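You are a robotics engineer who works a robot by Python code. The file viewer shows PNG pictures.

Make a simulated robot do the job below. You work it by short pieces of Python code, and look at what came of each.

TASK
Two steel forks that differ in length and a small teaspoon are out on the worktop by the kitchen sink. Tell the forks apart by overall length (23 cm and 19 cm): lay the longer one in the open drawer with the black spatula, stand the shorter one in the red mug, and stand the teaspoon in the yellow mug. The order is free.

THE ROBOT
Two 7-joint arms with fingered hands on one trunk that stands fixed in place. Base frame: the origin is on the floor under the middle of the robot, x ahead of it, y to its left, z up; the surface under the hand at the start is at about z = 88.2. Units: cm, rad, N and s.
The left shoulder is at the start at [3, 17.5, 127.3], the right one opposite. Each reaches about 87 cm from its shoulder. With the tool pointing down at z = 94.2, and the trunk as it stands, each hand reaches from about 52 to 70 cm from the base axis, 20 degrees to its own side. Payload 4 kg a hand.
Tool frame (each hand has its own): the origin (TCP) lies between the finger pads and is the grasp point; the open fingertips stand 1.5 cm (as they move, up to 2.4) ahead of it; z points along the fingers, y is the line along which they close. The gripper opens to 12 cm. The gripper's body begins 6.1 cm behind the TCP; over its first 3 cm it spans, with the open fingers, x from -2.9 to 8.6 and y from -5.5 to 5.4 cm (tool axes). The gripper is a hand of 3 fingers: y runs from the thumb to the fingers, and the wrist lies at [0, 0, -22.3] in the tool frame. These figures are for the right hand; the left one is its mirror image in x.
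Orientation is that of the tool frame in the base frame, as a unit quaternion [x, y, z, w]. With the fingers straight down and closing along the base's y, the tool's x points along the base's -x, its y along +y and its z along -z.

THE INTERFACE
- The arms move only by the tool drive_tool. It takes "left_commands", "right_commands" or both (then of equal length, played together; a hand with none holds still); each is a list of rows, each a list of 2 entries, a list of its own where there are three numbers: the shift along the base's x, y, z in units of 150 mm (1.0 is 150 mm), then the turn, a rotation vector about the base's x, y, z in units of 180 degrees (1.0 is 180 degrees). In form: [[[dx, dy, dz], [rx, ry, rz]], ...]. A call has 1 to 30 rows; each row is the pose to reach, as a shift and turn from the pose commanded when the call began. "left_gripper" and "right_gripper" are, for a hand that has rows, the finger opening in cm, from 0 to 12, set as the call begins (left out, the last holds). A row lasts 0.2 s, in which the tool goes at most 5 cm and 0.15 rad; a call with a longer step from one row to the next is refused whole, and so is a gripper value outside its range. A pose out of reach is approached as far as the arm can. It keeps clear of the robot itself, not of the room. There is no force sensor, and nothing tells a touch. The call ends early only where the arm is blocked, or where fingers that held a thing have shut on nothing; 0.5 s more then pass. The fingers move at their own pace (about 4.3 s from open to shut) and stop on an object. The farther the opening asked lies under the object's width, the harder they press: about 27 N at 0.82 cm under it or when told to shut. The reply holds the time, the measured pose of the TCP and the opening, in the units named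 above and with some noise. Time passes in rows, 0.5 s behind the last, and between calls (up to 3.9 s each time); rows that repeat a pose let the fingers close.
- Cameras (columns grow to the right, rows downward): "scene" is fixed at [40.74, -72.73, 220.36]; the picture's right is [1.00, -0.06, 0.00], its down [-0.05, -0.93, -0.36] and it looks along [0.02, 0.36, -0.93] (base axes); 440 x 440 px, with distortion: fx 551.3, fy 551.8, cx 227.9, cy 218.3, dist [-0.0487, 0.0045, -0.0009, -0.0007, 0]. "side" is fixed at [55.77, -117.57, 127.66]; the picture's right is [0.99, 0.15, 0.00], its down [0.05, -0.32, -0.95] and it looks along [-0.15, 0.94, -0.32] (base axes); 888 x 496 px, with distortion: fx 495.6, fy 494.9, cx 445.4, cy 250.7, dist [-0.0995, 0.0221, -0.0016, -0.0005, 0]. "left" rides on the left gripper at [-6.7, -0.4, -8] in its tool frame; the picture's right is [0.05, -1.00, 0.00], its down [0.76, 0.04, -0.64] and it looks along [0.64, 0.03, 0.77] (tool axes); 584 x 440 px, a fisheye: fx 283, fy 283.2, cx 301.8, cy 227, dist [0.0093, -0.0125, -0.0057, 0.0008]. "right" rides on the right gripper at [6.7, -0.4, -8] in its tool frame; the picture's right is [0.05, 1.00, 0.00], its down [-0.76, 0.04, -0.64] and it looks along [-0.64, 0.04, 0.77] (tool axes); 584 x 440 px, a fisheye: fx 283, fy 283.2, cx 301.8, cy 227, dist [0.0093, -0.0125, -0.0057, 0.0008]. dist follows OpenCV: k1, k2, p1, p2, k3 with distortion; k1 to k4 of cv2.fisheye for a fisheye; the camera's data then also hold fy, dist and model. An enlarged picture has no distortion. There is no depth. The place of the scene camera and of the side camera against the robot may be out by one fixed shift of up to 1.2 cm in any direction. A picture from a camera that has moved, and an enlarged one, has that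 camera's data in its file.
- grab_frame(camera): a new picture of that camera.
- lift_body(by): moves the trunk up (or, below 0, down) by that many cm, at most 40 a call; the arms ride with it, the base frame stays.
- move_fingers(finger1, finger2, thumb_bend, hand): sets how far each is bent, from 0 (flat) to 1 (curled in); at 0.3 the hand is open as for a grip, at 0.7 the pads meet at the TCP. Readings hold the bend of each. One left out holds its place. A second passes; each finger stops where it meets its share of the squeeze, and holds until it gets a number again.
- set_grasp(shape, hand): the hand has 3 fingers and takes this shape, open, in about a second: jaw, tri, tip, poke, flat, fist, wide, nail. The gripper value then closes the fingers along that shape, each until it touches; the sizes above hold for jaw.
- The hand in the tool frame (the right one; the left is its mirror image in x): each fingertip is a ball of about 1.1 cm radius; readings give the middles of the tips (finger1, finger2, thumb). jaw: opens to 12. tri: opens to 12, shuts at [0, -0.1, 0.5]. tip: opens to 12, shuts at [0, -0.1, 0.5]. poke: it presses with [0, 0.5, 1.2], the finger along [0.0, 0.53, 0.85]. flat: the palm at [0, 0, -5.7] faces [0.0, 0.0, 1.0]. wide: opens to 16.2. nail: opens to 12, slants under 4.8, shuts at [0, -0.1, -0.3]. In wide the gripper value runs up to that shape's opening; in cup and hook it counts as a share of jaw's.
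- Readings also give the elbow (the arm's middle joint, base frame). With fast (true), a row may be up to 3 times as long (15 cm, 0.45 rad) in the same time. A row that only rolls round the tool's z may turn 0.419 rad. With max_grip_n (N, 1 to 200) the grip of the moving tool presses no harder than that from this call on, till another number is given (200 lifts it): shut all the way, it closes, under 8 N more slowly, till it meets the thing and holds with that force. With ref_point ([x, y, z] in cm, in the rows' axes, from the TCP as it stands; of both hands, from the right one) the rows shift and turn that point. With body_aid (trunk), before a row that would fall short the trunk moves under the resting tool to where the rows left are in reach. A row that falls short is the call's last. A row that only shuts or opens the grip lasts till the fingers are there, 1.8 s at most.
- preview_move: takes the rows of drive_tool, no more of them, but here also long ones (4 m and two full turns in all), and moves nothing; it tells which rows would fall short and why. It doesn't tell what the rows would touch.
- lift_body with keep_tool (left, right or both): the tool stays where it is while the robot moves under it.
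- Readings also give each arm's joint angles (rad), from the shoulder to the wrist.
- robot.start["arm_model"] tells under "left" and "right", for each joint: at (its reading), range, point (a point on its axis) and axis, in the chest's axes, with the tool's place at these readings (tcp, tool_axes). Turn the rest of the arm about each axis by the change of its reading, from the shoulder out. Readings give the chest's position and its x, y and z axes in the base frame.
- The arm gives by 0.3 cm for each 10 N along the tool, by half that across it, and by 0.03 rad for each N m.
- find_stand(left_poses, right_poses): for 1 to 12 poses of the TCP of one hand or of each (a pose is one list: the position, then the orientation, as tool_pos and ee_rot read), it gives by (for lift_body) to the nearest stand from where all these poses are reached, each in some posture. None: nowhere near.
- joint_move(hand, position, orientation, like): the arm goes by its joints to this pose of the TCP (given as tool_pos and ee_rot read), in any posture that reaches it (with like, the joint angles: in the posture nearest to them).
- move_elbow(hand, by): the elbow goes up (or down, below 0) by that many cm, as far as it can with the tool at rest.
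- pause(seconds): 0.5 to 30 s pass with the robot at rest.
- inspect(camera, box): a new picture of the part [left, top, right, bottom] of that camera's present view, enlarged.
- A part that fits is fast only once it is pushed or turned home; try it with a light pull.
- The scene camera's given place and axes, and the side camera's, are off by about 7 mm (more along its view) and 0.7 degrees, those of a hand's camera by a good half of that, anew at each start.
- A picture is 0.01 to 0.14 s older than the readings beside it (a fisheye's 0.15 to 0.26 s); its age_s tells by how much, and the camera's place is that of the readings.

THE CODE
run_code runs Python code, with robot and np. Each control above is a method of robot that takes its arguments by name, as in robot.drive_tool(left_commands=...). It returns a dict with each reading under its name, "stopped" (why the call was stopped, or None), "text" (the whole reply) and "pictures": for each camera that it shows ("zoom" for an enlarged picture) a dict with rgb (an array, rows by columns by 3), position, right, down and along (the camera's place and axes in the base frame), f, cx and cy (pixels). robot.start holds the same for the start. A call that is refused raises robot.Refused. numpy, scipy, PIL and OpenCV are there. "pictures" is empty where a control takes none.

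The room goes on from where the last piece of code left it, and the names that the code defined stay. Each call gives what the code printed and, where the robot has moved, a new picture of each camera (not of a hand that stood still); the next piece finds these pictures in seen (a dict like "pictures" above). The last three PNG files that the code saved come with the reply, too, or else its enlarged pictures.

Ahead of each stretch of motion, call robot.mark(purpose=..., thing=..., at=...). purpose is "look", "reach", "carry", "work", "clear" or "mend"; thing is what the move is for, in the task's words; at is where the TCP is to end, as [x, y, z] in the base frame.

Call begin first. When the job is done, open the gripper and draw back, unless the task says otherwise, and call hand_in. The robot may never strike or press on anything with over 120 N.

Request:
begin()

```text
The code runs in /workdir/runs/start0.
time: 0.0
left_tool_pos: [44.28, -6.58, 118.9]
left_ee_rot: [-0.001, 1.0, -0.001, 0.0]
left_gripper_width: 11.98
left_shape: jaw
left_bend: [0.3, 0.3, 0.3]
left_fingertips: [[-1.54, 7.05, 0.55], [1.53, 7.08, 0.48], [0.05, -7.14, 0.4]]
left_joint angles: [-0.73, 0.719, -0.209, 1.604, -0.185, 1.026, 2.241]
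left_elbow: [21.75, 10.72, 154.0]
right_tool_pos: [39.22, -41.25, 121.79]
right_ee_rot: [-0.001, 1.0, 0.0, 0.0]
right_gripper_width: 12.02
right_shape: jaw
right_bend: [0.3, 0.3, 0.3]
right_fingertips: [[1.51, 7.03, 0.43], [-1.49, 7.02, 0.45], [-0.02, -7.3, 0.26]]
right_joint angles: [0.38, 0.194, -0.056, 1.758, -0.351, 1.066, -1.854]
right_elbow: [12.21, -32.16, 155.98]
trunk travel left (down, up): [-33.5, 20.5]
chest position: [0.05, 0.06, 127.29]
chest axes: [[1.0, 0.0, -0.0003], [0.0, 1.0, 0.0], [0.0003, 0.0, 1.0]]
at 0 s; pictures: scene, right, left, side
```

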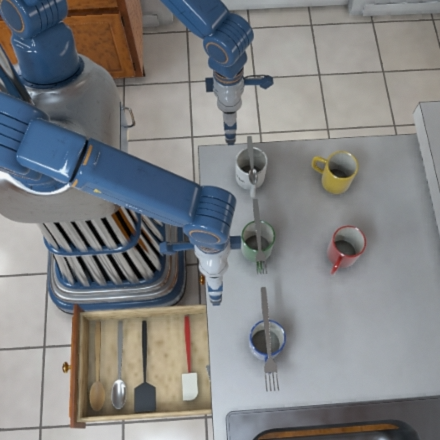

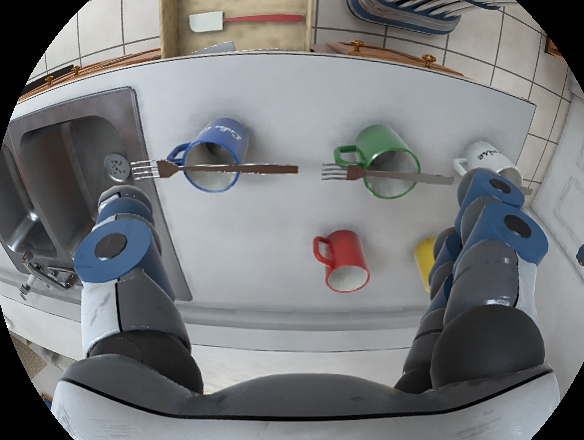

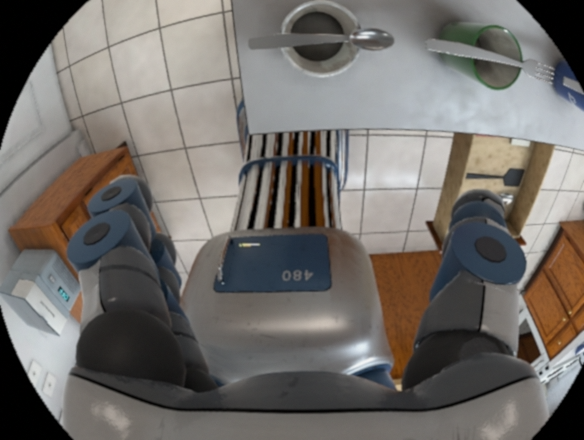

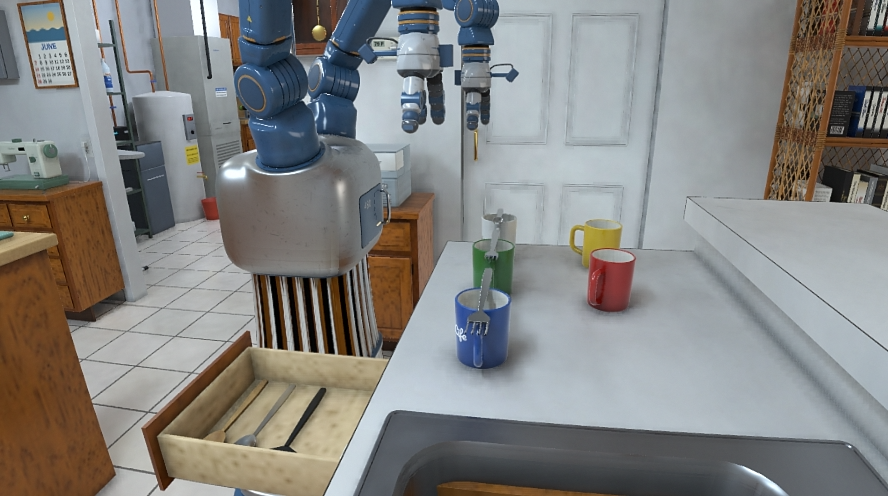

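```python
import json
from PIL import Image
print(robot.start.keys())
for k,v in robot.start['pictures'].items():
    print(k,{a:b for a,b in v.items() if a!='rgb'})
print(json.dumps(robot.start['arm_model']))
Z={}
Z['s1']=robot.inspect(camera='scene',box=[200,120,320,240])['pictures']['zoom']
Z['s2']=robot.inspect(camera='scene',box=[205,185,315,295])['pictures']['zoom']
Z['s3']=robot.inspect(camera='scene',box=[205,275,330,400])['pictures']['zoom']
for k in Z: print(k,Z[k]['rgb'].shape,{a:b for a,b in Z[k].items() if a!='rgb'})
```

```text
dict_keys(['stopped', 'text', 'time', 'left_tool_pos', 'left_ee_rot', 'left_gripper_width', 'left_shape', 'left_bend', 'left_fingertips', 'left_joint angles', 'left_elbow', 'right_tool_pos', 'right_ee_rot', 'right_gripper_width', 'right_shape', 'right_bend', 'right_fingertips', 'right_joint angles', 'right_elbow', 'trunk travel left (down, up)', 'chest position', 'chest axes', 'pictures', 'arm_model'])
scene {'position': array([ 40.74, -72.73, 220.36]), 'right': array([ 0.9985, -0.055 ,  0.    ]), 'down': array([-0.0513, -0.9301, -0.3637]), 'along': array([ 0.02  ,  0.3631, -0.9315]), 'f': 551.3, 'cx': 227.9, 'cy': 218.3, 'fy': 551.8, 'dist': array([-0.0487,  0.0045, -0.0009, -0.0007,  0.    ]), 'model': 'radial', 'age_s': 0.027}
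right {'position': array([ 32.46, -41.6 , 129.64]), 'right': array([-5.190e-02,  9.986e-01,  9.000e-04]), 'down': array([0.7646, 0.0392, 0.6434]), 'along': array([ 0.6425,  0.0341, -0.7656]), 'f': 283.0, 'cx': 301.8, 'cy': 227.0, 'fy': 283.2, 'dist': array([ 0.0093, -0.0125, -0.0057,  0.0008]), 'model': 'fisheye', 'age_s': 0.164}
left {'position': array([ 50.92,  -6.83, 127.03]), 'right': array([-5.340e-02, -9.985e-01,  3.000e-04]), 'down': array([-0.7643,  0.0411,  0.6435]), 'along': array([-0.6426,  0.0341, -0.7654]), 'f': 283.0, 'cx': 301.8, 'cy': 227.0, 'fy': 283.2, 'dist': array([ 0.0093, -0.0125, -0.0057,  0.0008]), 'model': 'fisheye', 'age_s': 0.194}
side {'position': array([  55.77, -117.57,  127.66]), 'right': array([0.9881, 0.154 , 0.    ]), 'down': array([ 0.0492, -0.316 , -0.9475]), 'along': array([-0.1459,  0.9362, -0.3198]), 'f': 495.6, 'cx': 445.4, 'cy': 250.7, 'fy': 494.9, 'dist': array([-0.0995,  0.0221, -0.0016, -0.0005,  0.    ]), 'model': 'radial', 'age_s': 0.041}
{"left": {"at": [-0.73025, 0.7189, -0.20909, 1.60378, -0.185, 1.02643, 2.24135], "range": [[-2.25147, 2.25147], [-1.46608, 2.05949], [-2.56563, 2.56563], [0.03491, 2.56563], [-2.86234, 2.86234], [-2.00713, 2.00713], [-3.00197, 3.00197]], "point": [[2.96, 12.02, -15.01], [2.96, 17.51, 0.02], [7.85, 15.96, 8.58], [21.75, 10.43, 26.8], [30.19, 4.58, 24.74], [44.19, -6.52, 13.93], [44.2, -6.52, 6.93]], "axis": [[-0.0003, 0.3429, 0.9394], [0.6671, 0.6998, -0.2553], [-0.4904, 0.1546, -0.8577], [0.5362, 0.8294, -0.1571], [-0.6705, 0.5315, 0.5177], [0.6214, 0.7835, 0.0003], [-0.0004, 0.0, 1.0]], "slides": [false, false, false, false, false, false, false], "tcp": [44.2, -6.52, -8.33], "tool_axes": [[-1.0, 0.0, -0.0004], [0.0, 1.0, 0.0], [0.0004, 0.0, -1.0]]}, "right": {"at": [0.38066, 0.19303, -0.0562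, 1.75772, -0.35029, 1.0657, -1.85441], "range": [[-2.25147, 2.25147], [-1.46608, 2.05949], [-2.56563, 2.56563], [0.03491, 2.56563], [-2.86234, 2.86234], [-2.00713, 2.00713], [-3.00197, 3.00197]], "point": [[2.96, -12.01, -15.01], [2.96, -17.5, 0.02], [4.73, -21.52, 8.98], [12.07, -32.09, 28.73], [21.56, -36.14, 26.94], [39.12, -41.26, 16.84], [39.12, -41.26, 9.84]], "axis": [[0.0003, 0.3429, -0.9394], [0.3714, 0.8721, 0.3184], [0.1778, -0.4035, 0.8976], [0.4221, 0.8552, 0.3008], [0.8404, -0.2448, -0.4835], [0.2798, 0.96, 0.0004], [0.0005, 0.0003, -1.0]], "slides": [false, false, false, false, false, false, false], "tcp": [39.13, -41.25, -5.42], "tool_axes": [[-1.0, 0.0, -0.0005], [0.0, 1.0, 0.0003], [0.0005, 0.0003, -1.0]]}}
s1 (440, 440, 3) {'position': array([ 40.74, -72.73, 220.36]), 'right': array([ 0.9985, -0.055 ,  0.    ]), 'down': array([-0.0513, -0.9301, -0.3637]), 'along': array([ 0.02  ,  0.3631, -0.9315]), 'f': 2015.7, 'cx': 102.1, 'cy': 360.1, 'age_s': 0.027}
s2 (440, 440, 3) {'position': array([ 40.74, -72.73, 220.36]), 'right': array([ 0.9985, -0.055 ,  0.    ]), 'down': array([-0.0513, -0.9301, -0.3637]), 'along': array([ 0.02  ,  0.3631, -0.9315]), 'f': 2199.8, 'cx': 91.3, 'cy': 133.0, 'age_s': 0.027}
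s3 (440, 440, 3) {'position': array([ 40.74, -72.73, 220.36]), 'right': array([ 0.9985, -0.055 ,  0.    ]), 'down': array([-0.0513, -0.9301, -0.3637]), 'along': array([ 0.02  ,  0.3631, -0.9315]), 'f': 1920.6, 'cx': 80.6, 'cy': -197.7, 'age_s': 0.027}
at 0 s; pictures: 002_zoom.png, 003_zoom.png, 004_zoom.png
```

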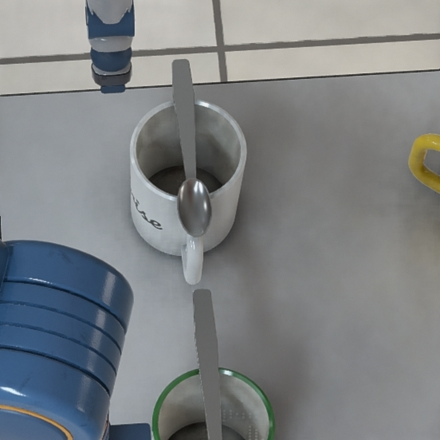

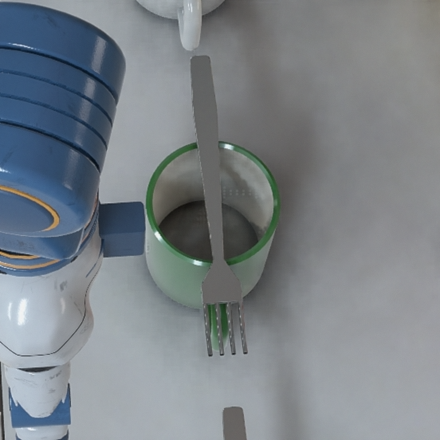

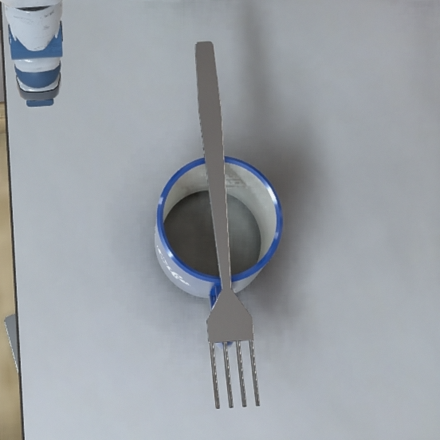

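```python
Z['d1']=robot.inspect(camera='side',box=[420,190,660,380])['pictures']['zoom']
Z['d2']=robot.inspect(camera='side',box=[130,310,410,496])['pictures']['zoom']
Z['s4']=robot.inspect(camera='scene',box=[55,275,220,440])['pictures']['zoom']
for k in ['d1','d2','s4']: print(k,Z[k]['rgb'].shape,{a:b for a,b in Z[k].items() if a!='rgb'})
```

```text
d1 (498, 888, 3) {'position': array([  55.77, -117.57,  127.66]), 'right': array([0.9881, 0.154 , 0.    ]), 'down': array([ 0.0492, -0.316 , -0.9475]), 'along': array([-0.1459,  0.9362, -0.3198]), 'f': 1266.1, 'cx': 195.0, 'cy': 157.9, 'age_s': 0.041}
d2 (498, 888, 3) {'position': array([  55.77, -117.57,  127.66]), 'right': array([0.9881, 0.154 , 0.    ]), 'down': array([ 0.0492, -0.316 , -0.9475]), 'along': array([-0.1459,  0.9362, -0.3198]), 'f': 1215.5, 'cx': 899.9, 'cy': -146.2, 'age_s': 0.041}
s4 (440, 440, 3) {'position': array([ 40.74, -72.73, 220.36]), 'right': array([ 0.9985, -0.055 ,  0.    ]), 'down': array([-0.0513, -0.9301, -0.3637]), 'along': array([ 0.02  ,  0.3631, -0.9315]), 'f': 1445.3, 'cx': 459.7, 'cy': -148.8, 'age_s': 0.027}
at 0 s; pictures: 005_zoom.png, 006_zoom.png, 007_zoom.png
```

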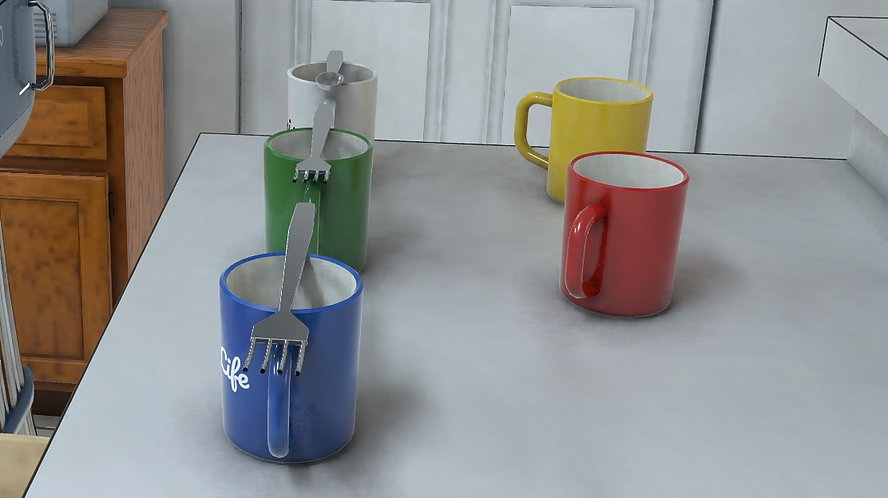

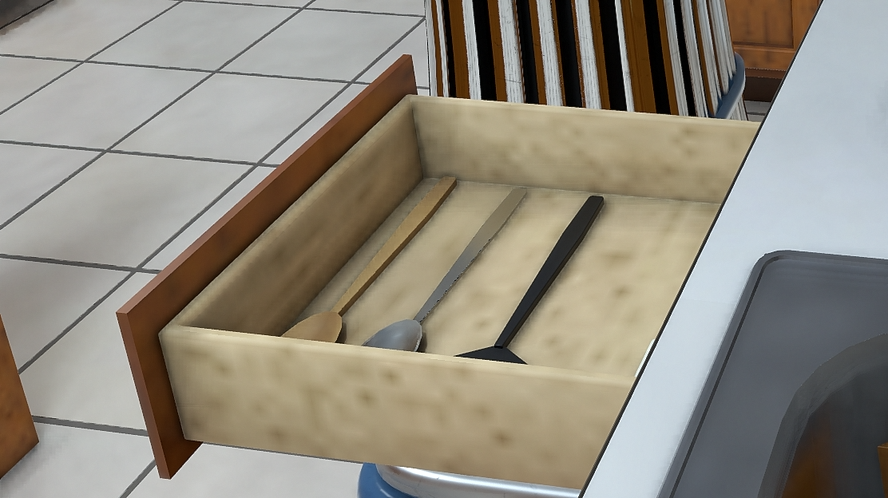

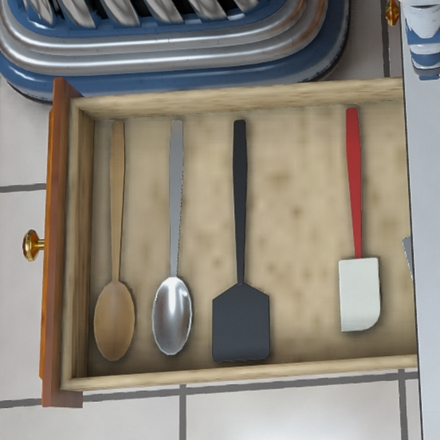

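```python
Z['r1']=robot.inspect(camera='right',box=[120,90,310,235])['pictures']['zoom']
Z['r2']=robot.inspect(camera='right',box=[300,100,490,300])['pictures']['zoom']
Z['l1']=robot.inspect(camera='left',box=[235,0,410,110])['pictures']['zoom']
for k in ['r1','r2','l1']: print(k,Z[k]['rgb'].shape,{a:b for a,b in Z[k].items() if a!='rgb'})
```

```text
r1 (584, 584, 3) {'position': array([ 32.46, -41.6 , 129.64]), 'right': array([-5.190e-02,  9.986e-01,  9.000e-04]), 'down': array([0.7646, 0.0392, 0.6434]), 'along': array([ 0.6425,  0.0341, -0.7656]), 'f': 677.9, 'cx': 562.6, 'cy': 492.7, 'age_s': 0.164}
r2 (584, 584, 3) {'position': array([ 32.46, -41.6 , 129.64]), 'right': array([-5.190e-02,  9.986e-01,  9.000e-04]), 'down': array([0.7646, 0.0392, 0.6434]), 'along': array([ 0.6425,  0.0341, -0.7656]), 'f': 655.5, 'cx': 12.8, 'cy': 379.0, 'age_s': 0.164}
l1 (584, 584, 3) {'position': array([ 50.92,  -6.83, 127.03]), 'right': array([-5.340e-02, -9.985e-01,  3.000e-04]), 'down': array([-0.7643,  0.0411,  0.6435]), 'along': array([-0.6426,  0.0341, -0.7654]), 'f': 690.6, 'cx': 216.2, 'cy': 828.7, 'age_s': 0.194}
at 0 s; pictures: 008_zoom.png, 009_zoom.png, 010_zoom.png
```

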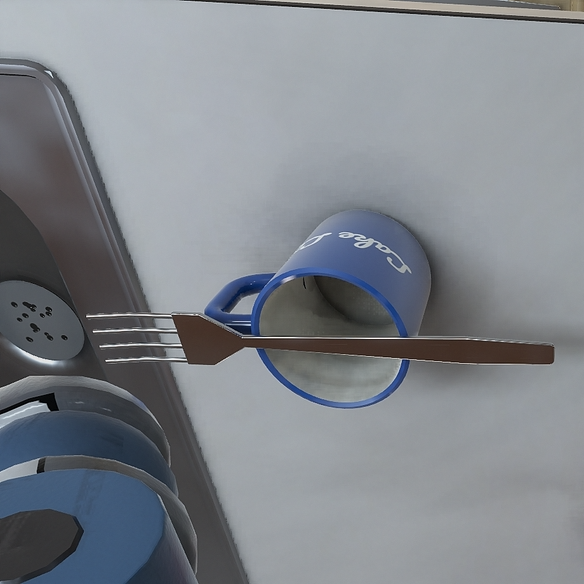

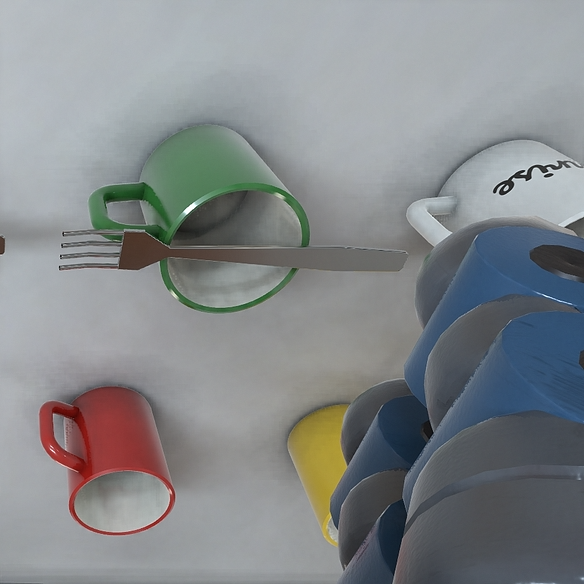

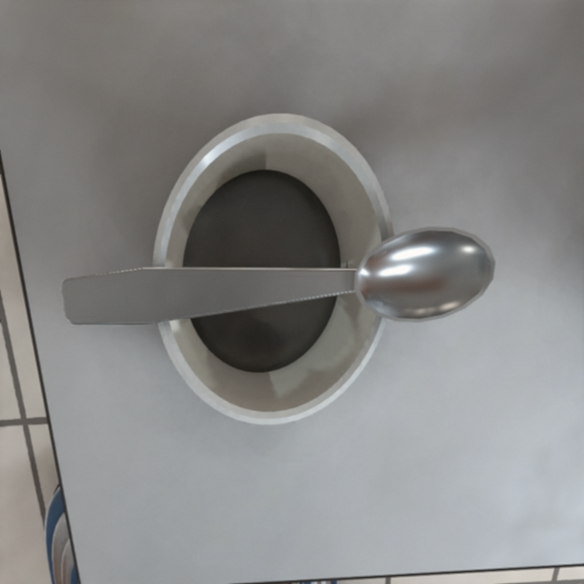

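```python
Z['s5']=robot.inspect(camera='scene',box=[270,140,410,280])['pictures']['zoom']
Z['l2']=robot.inspect(camera='left',box=[410,0,584,130])['pictures']['zoom']
Z['r3']=robot.inspect(camera='right',box=[145,0,335,100])['pictures']['zoom']
for k in ['s5','l2','r3']: print(k,Z[k]['rgb'].shape,{a:b for a,b in Z[k].items() if a!='rgb'})
```

```text
s5 (440, 440, 3) {'position': array([ 40.74, -72.73, 220.36]), 'right': array([ 0.9985, -0.055 ,  0.    ]), 'down': array([-0.0513, -0.9301, -0.3637]), 'along': array([ 0.02  ,  0.3631, -0.9315]), 'f': 1717.5, 'cx': -131.3, 'cy': 245.8, 'age_s': 0.027}
l2 (584, 584, 3) {'position': array([ 50.92,  -6.83, 127.03]), 'right': array([-5.340e-02, -9.985e-01,  3.000e-04]), 'down': array([-0.7643,  0.0411,  0.6435]), 'along': array([-0.6426,  0.0341, -0.7654]), 'f': 330.1, 'cx': -124.1, 'cy': 707.7, 'age_s': 0.194}
r3 (584, 584, 3) {'position': array([ 32.46, -41.6 , 129.64]), 'right': array([-5.190e-02,  9.986e-01,  9.000e-04]), 'down': array([0.7646, 0.0392, 0.6434]), 'along': array([ 0.6425,  0.0341, -0.7656]), 'f': 582.3, 'cx': 495.0, 'cy': 790.6, 'age_s': 0.164}
at 0 s; pictures: 011_zoom.png, 012_zoom.png, 013_zoom.png
```

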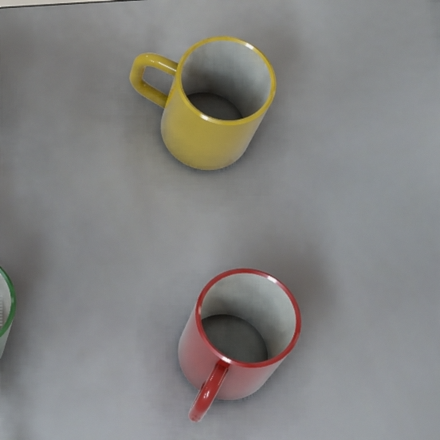

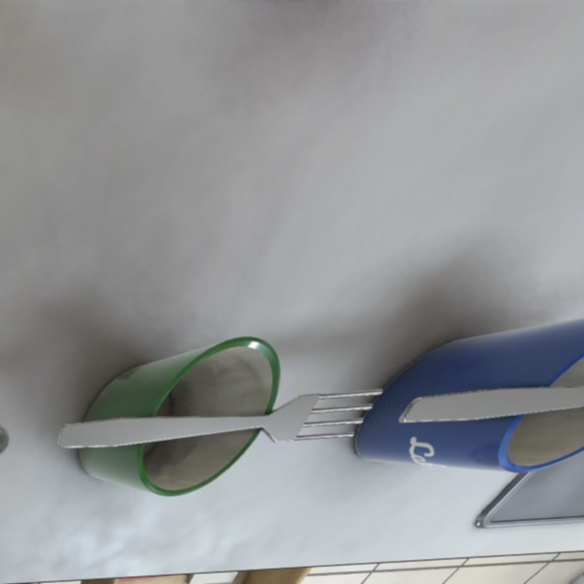

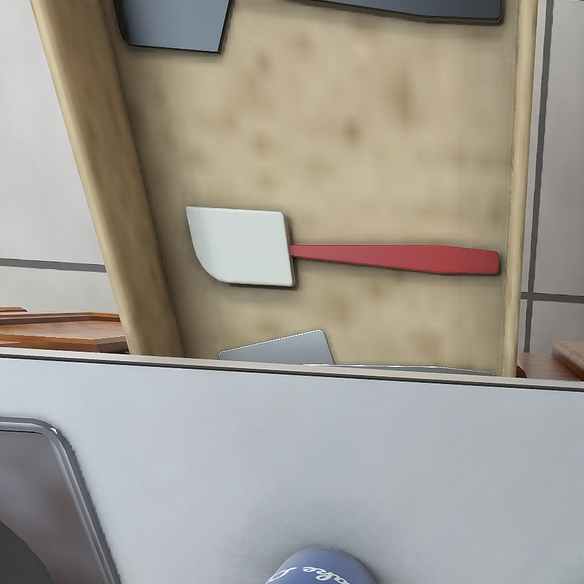

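```python
from scipy.spatial.transform import Rotation as R
from scipy.optimize import least_squares
np.set_printoptions(precision=2,suppress=True)
def ray(p,u,v):
    d=p['along']+p['right']*(u-p['cx'])/p['f']+p['down']*(v-p['cy'])/p['f']
    return np.array(p['position'],float),d/np.linalg.norm(d)
def proj(p,X):
    d=np.array(X,float)-p['position']
    z=d@p['along']
    return np.stack([p['cx']+p['f']*(d@p['right'])/z,p['cy']+p['f']*(d@p['down'])/z],-1)
def tri(obs,ZZ=None):
    ZZ=ZZ or Z
    A=np.zeros((3,3));b=np.zeros(3);rs=[]
    for k,(u,v) in obs.items():
        o,d=ray(ZZ[k],u,v);M=np.eye(3)-np.outer(d,d);A+=M;b+=M@o;rs.append((o,M))
    X=np.linalg.solve(A,b)
    return X,np.array([np.linalg.norm(M@(X-o)) for o,M in rs])
def onz(p,u,v,z):
    o,d=ray(p,u,v);return o+d*(z-o[2])/d[2]
P={
'L_end':dict(s3=(204,42),r1=(554,354),d1=(305,203),l2=(408,410)),
'L_neck':dict(s3=(226,290),r1=(244,341),d1=(285,311)),
'L_t1':dict(s3=(217,408),r1=(87,316),d1=(245,371)),
'L_t4':dict(s3=(258,406),r1=(105,361),d1=(298,374)),
'S_end':dict(s2=(201,56),r2=(405,261),d1=(327,99),l2=(62,436)),
'S_neck':dict(s2=(218,260),r2=(169,251),d1=(315,157),l2=(266,421)),
'S_t1':dict(s2=(209,356),r2=(62,233),d1=(294,181)),
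'S_t4':dict(s2=(245,353),r2=(59,268),d1=(326,182)),
'T_end':dict(s1=(180,60),l1=(64,301),d1=(336,51)),
'T_tip':dict(s1=(196,237),l1=(494,268)),
'T_neck':dict(s1=(191,178),l1=(356,279)),
'red':dict(s5=(248.5,317),r2=(122,502.5),d1=(629,171)),
'yel':dict(s5=(226,79.5),d1=(603.5,91)),
'blue':dict(s3=(220.5,219.5),r1=(330.5,338),d1=(291,282.5)),
'green':dict(s2=(212.5,203),r2=(234.5,248),d1=(318.5,144.5)),
'white':dict(s1=(188,151),l1=(275,269),d1=(332.5,73)),
'blk_end':dict(s4=(239.5,121),d2=(597,197)),
'stl_end':dict(s4=(177.5,121),d2=(520,188)),
'wood_end':dict(s4=(117.5,121),d2=(450,178)),
'red_end':dict(s4=(352,108),r3=(499,263)),
'red_neck':dict(s4=(358,258),r3=(290,251)),
'front_a':dict(s4=(53,77),d2=(403,55)),
'front_b':dict(s4=(42,406),d2=(117,313)),
}
for k,o in P.items(): print(k,*tri(o))
```

```text
L_end [ 50.31 -41.51  98.28] [0.79 0.83 0.99 0.27]
L_neck [ 50.53 -57.47  98.21] [0.62 0.89 0.89]
L_t1 [ 49.33 -64.62  98.5 ] [0.46 0.8  0.76]
L_t4 [ 51.84 -64.66  98.54] [0.43 0.8  0.78]
S_end [ 50.16 -19.63  98.73] [1.   0.98 1.4  0.5 ]
S_neck [ 50.22 -32.63  98.4 ] [0.85 0.89 1.13 0.28]
S_t1 [ 49.31 -38.6   98.79] [0.72 0.96 0.97]
S_t4 [ 51.41 -38.55  98.78] [0.71 0.96 1.  ]
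T_end [50.3  -2.62 99.15] [1.03 0.83 0.86]
T_tip [ 50.04 -16.16  97.14] [0.14 0.14]
T_neck [ 50.02 -11.6   96.88] [0.16 0.16]
red [ 71.83 -31.71  98.1 ] [0.67 0.95 1.15]
yel [ 72.83 -13.15  99.45] [0.68 0.68]
blue [ 50.46 -53.09  97.86] [0.62 1.   0.93]
green [ 50.19 -29.17  98.32] [0.75 1.16 1.13]
white [50.48 -9.38 98.65] [1.07 0.71 0.83]
blk_end [ 20.48 -43.48  73.71] [0.57 0.57]
stl_end [ 14.14 -43.1   73.59] [0.55 0.55]
wood_end [  8.11 -42.71  73.6 ] [0.62 0.62]
red_end [ 30.43 -41.29  65.01] [0.4 0.4]
red_neck [ 30.79 -57.35  68.84] [0.47 0.47]
front_a [  3.76 -39.88  82.45] [0.63 0.63]
front_b [  3.95 -69.57  82.12] [0.52 0.52]
at 0 s; pictures: none, as the robot has not moved
```

```python
Z['d3']=robot.inspect(camera='side',box=[350,10,530,145])['pictures']['zoom']
Z['s6']=robot.inspect(camera='scene',box=[195,60,285,150])['pictures']['zoom']
Z['s7']=robot.inspect(camera='scene',box=[155,220,250,315])['pictures']['zoom']
st=robot.start
for h in ['left','right']:
    Rm=R.from_quat(st[h+'_ee_rot']);tips=np.array(st[h+'_tool_pos'])+Rm.apply(st[h+'_fingertips'])
    print(h,tips)
    for k in ['d3','s6','s7']: print(k,proj(Z[k],tips).tolist(),proj(Z[k],st['pictures'][h]['position']))
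```

```text
left [[ 45.81   0.47 118.34]
 [ 42.74   0.5  118.41]
 [ 44.24 -13.72 118.51]]
d3 [[590.4399911535389, 432.0890306222813], [543.898197084184, 430.3862033420671], [542.5973986957647, 448.1891803002417]] [668.92 293.09]
s6 [[183.23908271078372, 83.91127463047224], [115.63503531258495, 85.66407953230828], [166.3418895302115, 356.8008545184376]] [318.39  99.23]
s7 [[359.1967859847665, -661.4175978587962], [294.98882465523985, -659.7528450268777], [343.14842249070995, -402.2366128880044]] [ 487.56 -646.87]
right [[ 37.7  -34.22 121.36]
 [ 40.7  -34.23 121.34]
 [ 39.25 -48.55 121.53]]
d3 [[356.7426166945776, 422.99155267881923], [419.3762723690432, 424.18486483910806], [318.6524721350139, 446.4303332205927]] [194.31 232.36]
s6 [[30.209364576195497, 780.8695659390306], [105.93021126173048, 777.2555773709888], [85.67643966696522, 1131.9990029868895]] [-119.29  897.3 ]
s7 [[213.85450837853256, 0.5290272159802205], [285.7715219736888, -2.9034128102121857], [266.53519762059386, 334.01949388629487]] [ 71.87 111.11]
at 0 s; pictures: 014_zoom.png, 015_zoom.png, 016_zoom.png
```

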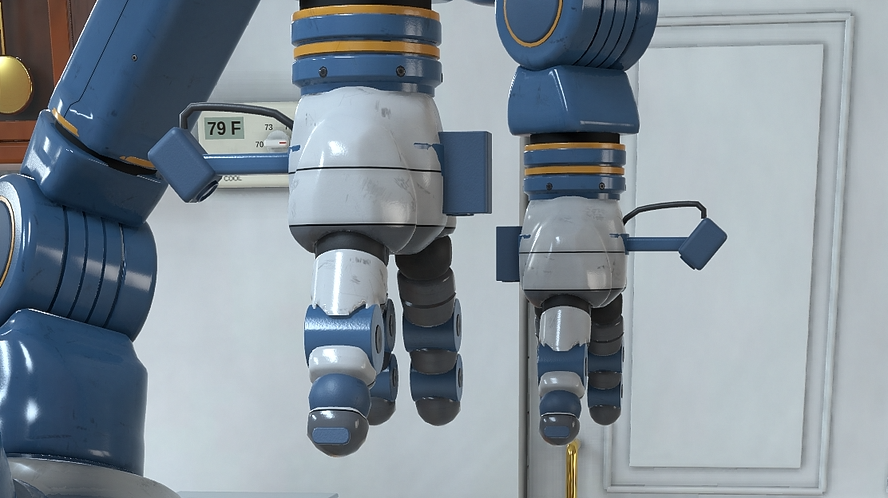

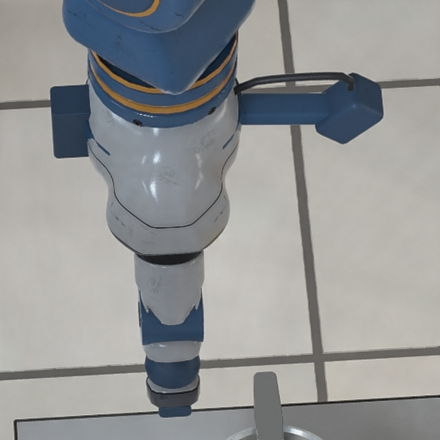

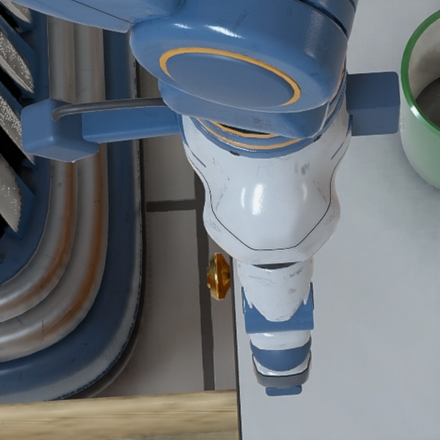

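```python
cams=['s','d','r','l']
def corr(p,c):
    q=dict(p);Rm=R.from_rotvec(c[3:])
    q['position']=p['position']+c[:3]
    for a in ['right','down','along']: q[a]=Rm.apply(p[a])
    return q
tipsL=np.array(st['left_tool_pos'])+R.from_quat(st['left_ee_rot']).apply([[-1.5,7.07,.5],[1.5,7.07,.5],[0,-7.2,.3]])
tipsR=np.array(st['right_tool_pos'])+R.from_quat(st['right_ee_rot']).apply([[1.5,7.07,.5],[-1.5,7.07,.5],[0,-7.2,.3]])
known=[('d3',tipsR[2],(337,429),2),('d3',tipsR[1],(438,403),2),('d3',tipsR[0],(375,402),3),('d3',tipsL[2],(559,427),2),('d3',tipsL[0],(605,409),2),('s6',tipsL[2],(174,381),3),('s7',tipsR[2],(280,362),3)]
names=[k for k in P if k not in('red_end','red_neck')]
def res(x):
    C={c:x[6*i:6*i+6] for i,c in enumerate(cams)};sh=x[24:27];X=x[27:].reshape(-1,3)
    ZZ={k:corr(Z[k],C[k[0]]) for k in Z};r=[]
    for n,Xi in zip(names,X):
        for k,uv in P[n].items():
            s=2.5 if n in('red','yel','blue','green','white') else 1.3
            if n in('blue','green','white') and k[0] in 'rl': s=6
            r+=list((proj(ZZ[k],Xi)-uv)/s)
    for k,Xk,uv,s in known: r+=list((proj(ZZ[k],Xk)-uv)/s)
    for c in 'sd': r+=list((C[c][:3]-sh)/0.5)+list(C[c][3:]/0.008)
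    for c in 'rl': r+=list(C[c][:3]/0.27)+list(C[c][3:]/0.0045)
    r+=list(sh/0.6)
    return np.array(r)
x0=np.r_[np.zeros(27),np.concatenate([tri(P[n])[0] for n in names])]
so=least_squares(res,x0,loss='soft_l1')
C={c:so.x[6*i:6*i+6] for i,c in enumerate(cams)}
for c in C: print(c,C[c][:3],np.degrees(C[c][3:]))
ZC={k:corr(Z[k],C[k[0]]) for k in Z}
W={}
for k,o in P.items():
    W[k],e=tri(o,ZC);print(k,W[k],e)
print(so.cost)
```

```text
s [-0.71  0.81  0.3 ] [ 0.15 -0.03 -0.46]
d [-0.78  1.01  0.07] [-0.78  0.25  0.13]
r [ 0.48 -0.03 -0.06] [ 0.21 -0.11 -0.08]
l [ 0.   -0.01 -0.24] [ 0.08 -0.01 -0.06]
L_end [ 50.04 -41.09  98.14] [0.05 0.03 0.07 0.01]
L_neck [ 50.1  -56.91  98.18] [0.07 0.06 0.05]
L_t1 [ 48.88 -63.99  98.5 ] [0.03 0.03 0.02]
L_t4 [ 51.36 -64.03  98.55] [0.03 0.02 0.01]
S_end [ 50.   -19.23  98.39] [0.09 0.13 0.17 0.1 ]
S_neck [ 50.   -32.25  98.19] [0.01 0.04 0.03 0.03]
S_t1 [ 49.01 -38.1   98.49] [0.04 0.03 0.02]
S_t4 [ 51.1  -38.06  98.51] [0.05 0.03 0.03]
T_end [49.89 -1.7  97.98] [0.04 0.04 0.  ]
T_tip [ 49.93 -15.57  98.59] [0.03 0.03]
T_neck [ 49.92 -11.22  98.67] [0.01 0.01]
red [ 71.44 -31.29  97.86] [0.03 0.02 0.02]
yel [ 72.55 -11.19  97.76] [0.02 0.02]
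blue [ 50.05 -52.56  97.79] [0.11 0.14 0.06]
green [ 49.97 -28.54  97.79] [0.04 0.1  0.08]
white [50.06 -8.7  97.78] [0.12 0.23 0.11]
blk_end [ 19.26 -41.91  72.02] [0. 0.]
stl_end [ 12.82 -41.5   71.9 ] [0.05 0.05]
wood_end [  6.7  -41.1   71.92] [0. 0.]
red_end [ 30.85 -41.19  71.52] [0.02 0.02]
red_neck [ 30.97 -56.33  72.15] [0.04 0.04]
front_a [  2.36 -38.22  80.95] [0.05 0.05]
front_b [  2.57 -68.37  81.06] [0.01 0.01]
15.069849071449545
at 0 s; pictures: none, as the robot has not moved
```

```python
for n,o in {'wall_far_in_corner':dict(s4=(81,98),d2=(411,101)),'wall_near_out_corner':dict(s4=(61,391),d2=(160,332)),'floor_corner':dict(s4=(95,118),d2=(424,177))}.items(): print(n,*tri(o,ZC))
for z in (79,79.5,80):
    print(z,'far top',onz(ZC['d2'],757,122,z),onz(ZC['s4'],400,79,z),onz(ZC['r3'],528,150,z),'near top',onz(ZC['d2'],630,378,z),onz(ZC['s4'],410,356,z))
print('floor',onz(ZC['d2'],715,204,71.4),onz(ZC['s4'],390,103,71.4),onz(ZC['r3'],150,200,71.4))
print('worktop edge',onz(ZC['s4'],410,200,88.2),onz(ZC['r3'],300,368,88.2))
for n,k,pts in [('blue','s3',[(156,219),(285,219),(163,219),(278,219),(220,156),(220,283)]),('green','s2',[(145,203),(280,203),(152,203),(273,203),(212,141),(212,266)]),('white','l1',[(275,113),(275,425),(275,133),(275,411),(153,275),(168,275)]),('red','s5',[(196,317),(302,317),(201,317),(296,317)]),('yel','s5',[(176,79),(277,79),(181,79),(271,79)])]:
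    print(n,[onz(ZC[k],*p,97.8)[:2] for p in pts])
print('L handle',[onz(ZC['r1'],*p,98.1)[:2] for p in [(553,345),(553,363),(470,338),(470,363),(405,338),(405,358)]])
print('T handle',[onz(ZC['l1'],*p,98.1)[:2] for p in [(64,279),(68,322),(150,267),(155,322),(350,269),(350,291)]])
print('S handle',[onz(ZC['r2'],*p,98.2)[:2] for p in [(406,251),(402,270),(350,247),(345,271)]])

from scipy.spatial.transform import Slerp
from scipy.interpolate import CubicSpline, PchipInterpolator
cmd={h:[np.array(st[h+'_tool_pos'],float),R.from_quat([0,1,0,0])] for h in('left','right')}
cmd['left'][0]=np.array([44.25,-6.52,118.93]);cmd['right'][0]=np.array([39.18,-41.24,121.83])
def Raxes(x,z):
    x=np.array(x,float);z=np.array(z,float);z/=np.linalg.norm(z);x-=z*(x@z);x/=np.linalg.norm(x)
    return R.from_matrix(np.c_[x,np.cross(z,x),z])
def plan(p0,R0,wps,v=3.5,w=0.13,ramp=2.0):
    ps=np.array([p0]+[np.array(a,float) for a,_ in wps]);Rs=R.concatenate([R0]+[b for _,b in wps])
    seg=[max(np.linalg.norm(ps[i+1]-ps[i])/v,(Rs[i+1]*Rs[i].inv()).magnitude()/w,1e-3) for i in range(len(wps))]
    t=np.r_[0,np.cumsum(seg)];fp=PchipInterpolator(t,ps);fr=Slerp(t,Rs)
    u=np.linspace(0,t[-1],600);pp=fp(u);rr=fr(u)
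    ds=np.maximum(np.linalg.norm(np.diff(pp,axis=0),axis=1)/v,(rr[1:]*rr[:-1].inv()).magnitude()/w);s=np.r_[0,np.cumsum(ds)]
    n=1
    while True:
        k=np.arange(n);vel=np.minimum(1,np.minimum((k+1)/(ramp+1),(n-k)/(ramp+1)))
        if vel.sum()>=s[-1]-1e-6: break
        n+=1
    uu=np.clip(np.interp(np.cumsum(vel)/vel.sum()*s[-1],s,u),0,t[-1])
    return [(fp(a),fr(a)) for a in uu]
def rows_of(h,poses):
    p0,R0=cmd[h]
    return [[((p-p0)/15).tolist(),((Q*R0.inv()).as_rotvec()/np.pi).tolist()] for p,Q in poses]
def show(r,h):
    for k in ['time','stopped']+[h+'_'+a for a in('tool_pos','ee_rot','gripper_width','bend','fingertips','joint angles','elbow')]+['chest position']: print(k,r.get(k))
def play(h,poses,grip=None,**kw):
    a={h+'_commands':rows_of(h,poses)}
    if grip is not None: a[h+'_gripper']=grip
    r=robot.drive_tool(**a,**kw);cmd[h]=[np.array(poses[-1][0]),poses[-1][1]];show(r,h)
    global last;last=r
    return r
def go(h,wps,grip=None,v=3.5,w=0.13,ramp=2.0,**kw):
    return play(h,plan(*cmd[h],wps,v,w,ramp),grip,**kw)
def prev(h,wps):
    print(robot.preview_move(**{h+'_commands':rows_of(h,[(np.array(a,float),b) for a,b in wps])})['text'])
Rg=Raxes([0,1,0],[0,0,-1])
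Rd=R.from_rotvec([np.radians(5),0,0])*Rg
prev('right',[([50,-45.2,103],Rg),([50,-45.2,98.3],Rg),([50,-45.2,104],Rg),([25,-45.5,102],Rg),([25,-45.5,73.4],Rd)])
```

```text
wall_far_in_corner [  4.09 -40.01  78.04] [0.35 0.35]
wall_near_out_corner [  3.67 -67.11  78.8 ] [0.04 0.04]
floor_corner [  4.2  -40.57  71.41] [0.07 0.07]
79 far top [ 31.91 -40.62  79.  ] [ 36.15 -40.14  79.  ] [ 26.12 -39.81  79.  ] near top [ 31.92 -66.67  79.  ] [ 35.83 -66.13  79.  ]
79.5 far top [ 32.14 -41.4   79.5 ] [ 36.16 -40.26  79.5 ] [ 26.19 -39.83  79.5 ] near top [ 32.16 -67.18  79.5 ] [ 35.84 -66.15  79.5 ]
80 far top [ 32.38 -42.18  80.  ] [ 36.17 -40.37  80.  ] [ 26.25 -39.84  80.  ] near top [ 32.4 -67.7  80. ] [ 35.86 -66.17  80.  ]
floor [ 28.21 -40.59  71.4 ] [ 34.78 -40.89  71.4 ] [ 28.83 -65.87  71.4 ]
worktop edge [ 36.77 -53.27  88.2 ] [ 36.52 -52.51  88.2 ]
blue [array([ 46.09, -52.28]), array([ 54.25, -52.79]), array([ 46.53, -52.3 ]), array([ 53.8 , -52.76]), array([ 50.5 , -48.55]), array([ 49.78, -56.48])]
green [array([ 46.01, -28.32]), array([ 54.  , -28.82]), array([ 46.42, -28.34]), array([ 53.58, -28.8 ]), array([ 50.3 , -24.64]), array([ 49.65, -32.48])]
white [array([53.85, -8.7 ]), array([45.83, -8.7 ]), array([53.44, -8.7 ]), array([46.28, -8.7 ]), array([50.36, -4.71]), array([50.34, -5.2 ])]
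red [array([ 67.46, -31.  ]), array([ 75.46, -31.51]), array([ 67.84, -31.02]), array([ 75.01, -31.48])]
yel [array([ 68.53, -10.91]), array([ 76.59, -11.42]), array([ 68.93, -10.94]), array([ 76.11, -11.39])]
L handle [array([ 49.58, -41.15]), array([ 50.62, -41.1 ]), array([ 49.39, -45.38]), array([ 50.83, -45.44]), array([ 49.55, -48.68]), array([ 50.7, -48.8])]
T handle [array([50.42, -1.83]), array([49.3 , -1.74]), array([50.57, -4.66]), array([49.14, -4.66]), array([ 50.17, -11.1 ]), array([ 49.61, -11.14])]
S handle [array([ 49.36, -19.43]), array([ 50.53, -19.14]), array([ 49.27, -22.55]), array([ 50.74, -22.26])]
every row is in reach
right fingertips at the last pose, as now bent (base frame): [[32.0, -44.0, 73.0], [32.0, -47.0, 72.8], [17.8, -45.5, 73.1]]
at 0 s; pictures: scene, side
```

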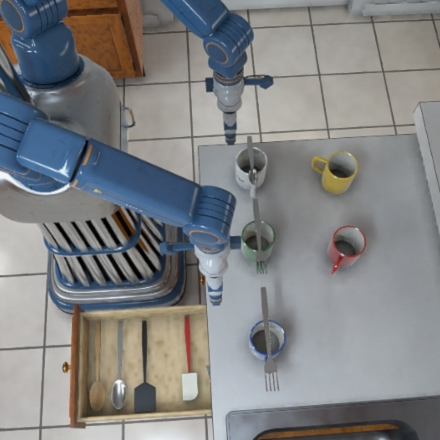

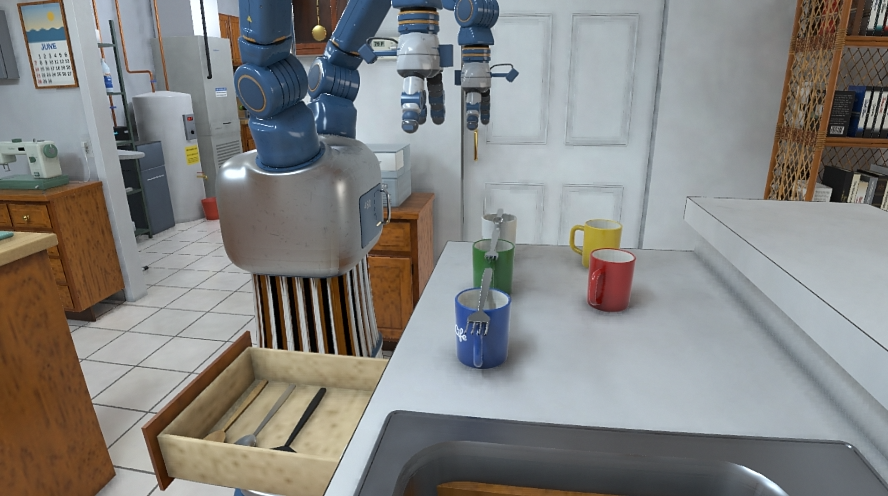

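```python
robot.mark(purpose='reach',thing='longer fork',at=[50.1,-45.2,98.2])
go('right',[([49.0,-44.9,108],R.from_rotvec([0,0,0.2])*Rg),([50.1,-45.2,102],Rg)],grip=4.0,v=3,w=0.13)
def zoom(cam,box,key=None):
    p=robot.inspect(camera=cam,box=box)['pictures']['zoom']
    c={'scene':'s','side':'d','right':'r','left':'l'}[cam]
    cc=C[c]
    if c in 'rl':
        p0=st['pictures'][cam]
        M=np.c_[p['right'],p['down'],p['along']]@np.c_[p0['right'],p0['down'],p0['along']].T
        cc=np.r_[M@cc[:3],M@cc[3:]]
    q=corr(p,cc)
    if key: Z[key]=p;ZC[key]=q
    return q
def tips(h,r=None):
    r=r or last
    return np.array(r[h+'_tool_pos'])+R.from_quat(r[h+'_ee_rot']).apply(r[h+'_fingertips'])
print(tips('right'))
a=zoom('side',[420,180,560,345],'d4');print(proj(a,tips('right')),proj(a,W['L_end']))
b=zoom('right',[180,90,420,330],'r4');print(proj(b,tips('right')),proj(b,W['L_end']),proj(b,W['L_neck']))
```

```text
time 3.6
stopped None
right_tool_pos [50.19, -45.18, 102.01]
right_ee_rot [0.709, 0.705, -0.001, -0.001]
right_gripper_width 3.98
right_bend [0.57, 0.57, 0.57]
right_fingertips [[1.52, 3.12, 0.43], [-1.41, 3.09, 0.5], [0.05, -3.18, 0.31]]
right_joint angles [0.337, 0.834, -0.311, 1.332, -0.099, 0.824, -0.463]
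right_elbow [28.08, -33.67, 142.37]
chest position [0.07, 0.06, 127.29]
[[ 53.32 -43.68 101.57]
 [ 53.27 -46.61 101.5 ]
 [ 47.01 -45.11 101.71]]
[[500.12 225.11]
 [497.01 246.1 ]
 [375.94 226.19]] [439.13 265.55]
[[497.64 238.85]
 [453.82 369.06]
 [112.56 300.89]] [301.     0.86] [278.25 517.44]
at 4 s; pictures: scene, right, side, 020_zoom.png, 021_zoom.png
```

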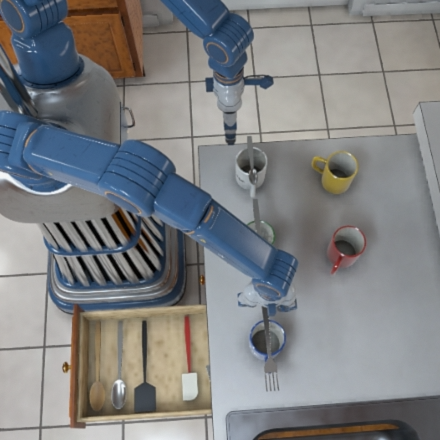

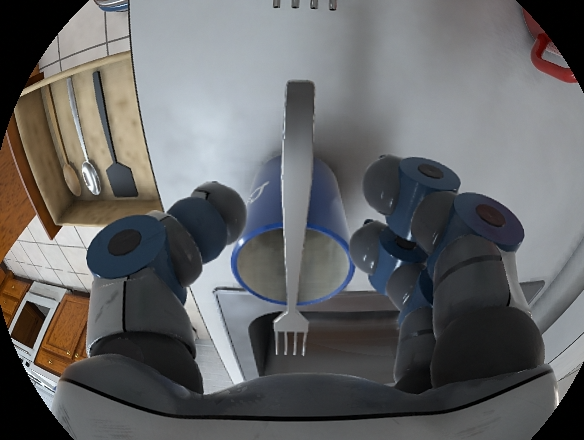

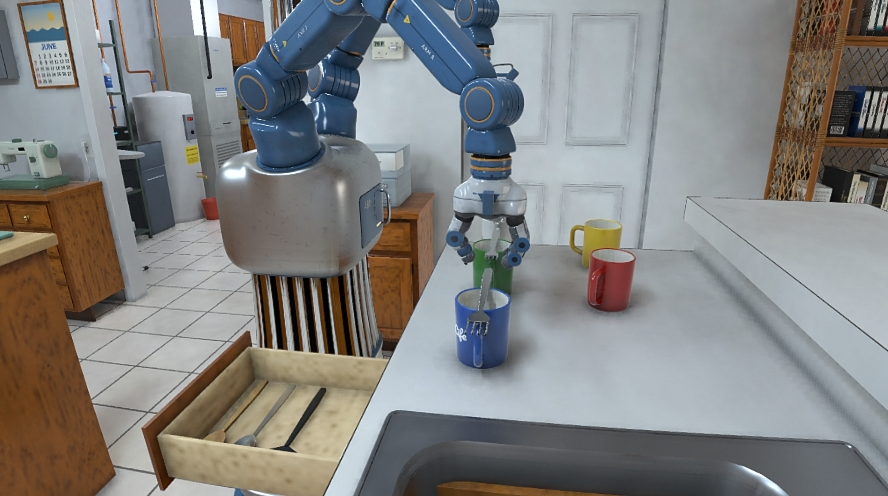

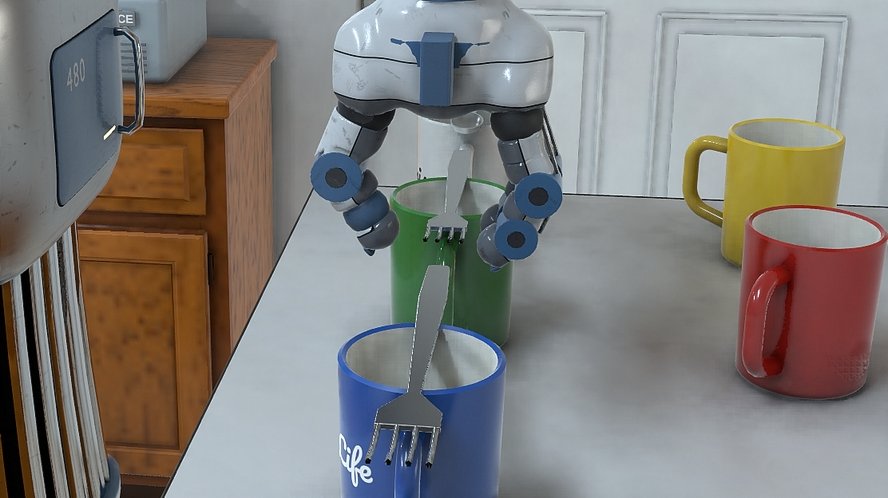

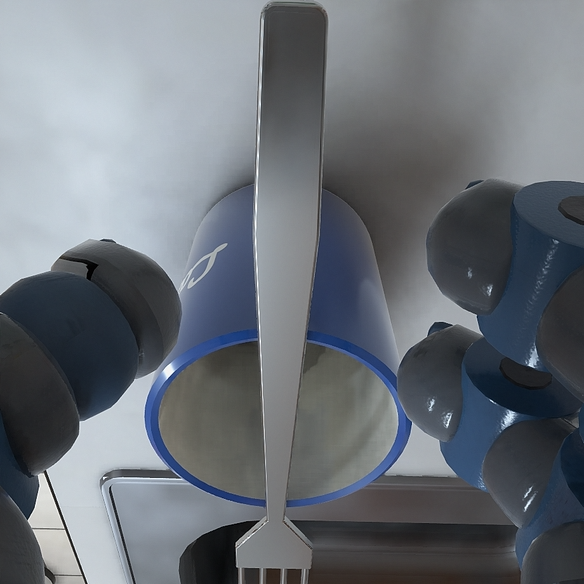

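```python
print([onz(ZC['r4'],*p,98.1) for p in [(263,8),(326,8),(255,235),(319,235)]])
print(tri(dict(r4=(294,4),d4=(438,266)),ZC))
go('right',[([49.98,-45.2,98.3],Rg)],grip=3.0,v=1.5,ramp=1)
print(tips('right'))
a=zoom('side',[450,240,530,320],'d5');print(proj(a,tips('right')))
play('right',[tuple(cmd['right'])],grip=0,max_grip_n=12)
print(tips('right'))
a=zoom('side',[450,240,530,320],'d6');print(proj(a,tips('right')))
b=zoom('right',[180,90,420,330],'r5');print(proj(b,tips('right')))
```

```text
[array([ 49.38, -41.24,  98.1 ]), array([ 50.49, -41.19,  98.1 ]), array([ 49.25, -45.83,  98.1 ]), array([ 50.7 , -45.76,  98.1 ])]
(array([ 49.96, -41.15,  98.13]), array([0.03, 0.03]))
time 4.9
stopped None
right_tool_pos [49.99, -45.23, 98.27]
right_ee_rot [0.708, 0.706, 0.0, 0.0]
right_gripper_width 3.09
right_bend [0.61, 0.61, 0.6]
right_fingertips [[1.49, 2.5, 0.37], [-1.47, 2.53, 0.37], [-0.03, -2.57, 0.27]]
right_joint angles [0.367, 0.902, -0.302, 1.321, -0.094, 0.761, -0.469]
right_elbow [29.04, -34.25, 140.61]
chest position [0.06, 0.06, 127.29]
[[ 52.49 -43.75  97.9 ]
 [ 52.52 -46.71  97.9 ]
 [ 47.42 -45.25  98.  ]]
[[524.05 226.46]
 [519.18 272.02]
 [319.15 234.52]]
time 6.6
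stopped None
right_tool_pos [49.97, -45.23, 98.26]
right_ee_rot [0.708, 0.706, 0.0, 0.0]
right_gripper_width 0.8
right_bend [0.67, 0.66, 0.67]
right_fingertips [[1.51, 1.51, 0.46], [-1.49, 1.64, 0.51], [0.01, -1.61, 0.32]]
right_joint angles [0.367, 0.902, -0.3, 1.323, -0.094, 0.761, -0.471]
right_elbow [29.04, -34.25, 140.61]
chest position [0.06, 0.06, 127.29]
[[ 51.48 -43.72  97.8 ]
 [ 51.61 -46.72  97.75]
 [ 48.36 -45.22  97.94]]
[[484.18 227.63]
 [481.78 275.85]
 [356.42 238.17]]
[[393.19 234.92]
 [374.98 368.88]
 [202.32 306.1 ]]
at 7 s; pictures: scene, right, side, 024_zoom.png, 026_zoom.png, 027_zoom.png
```

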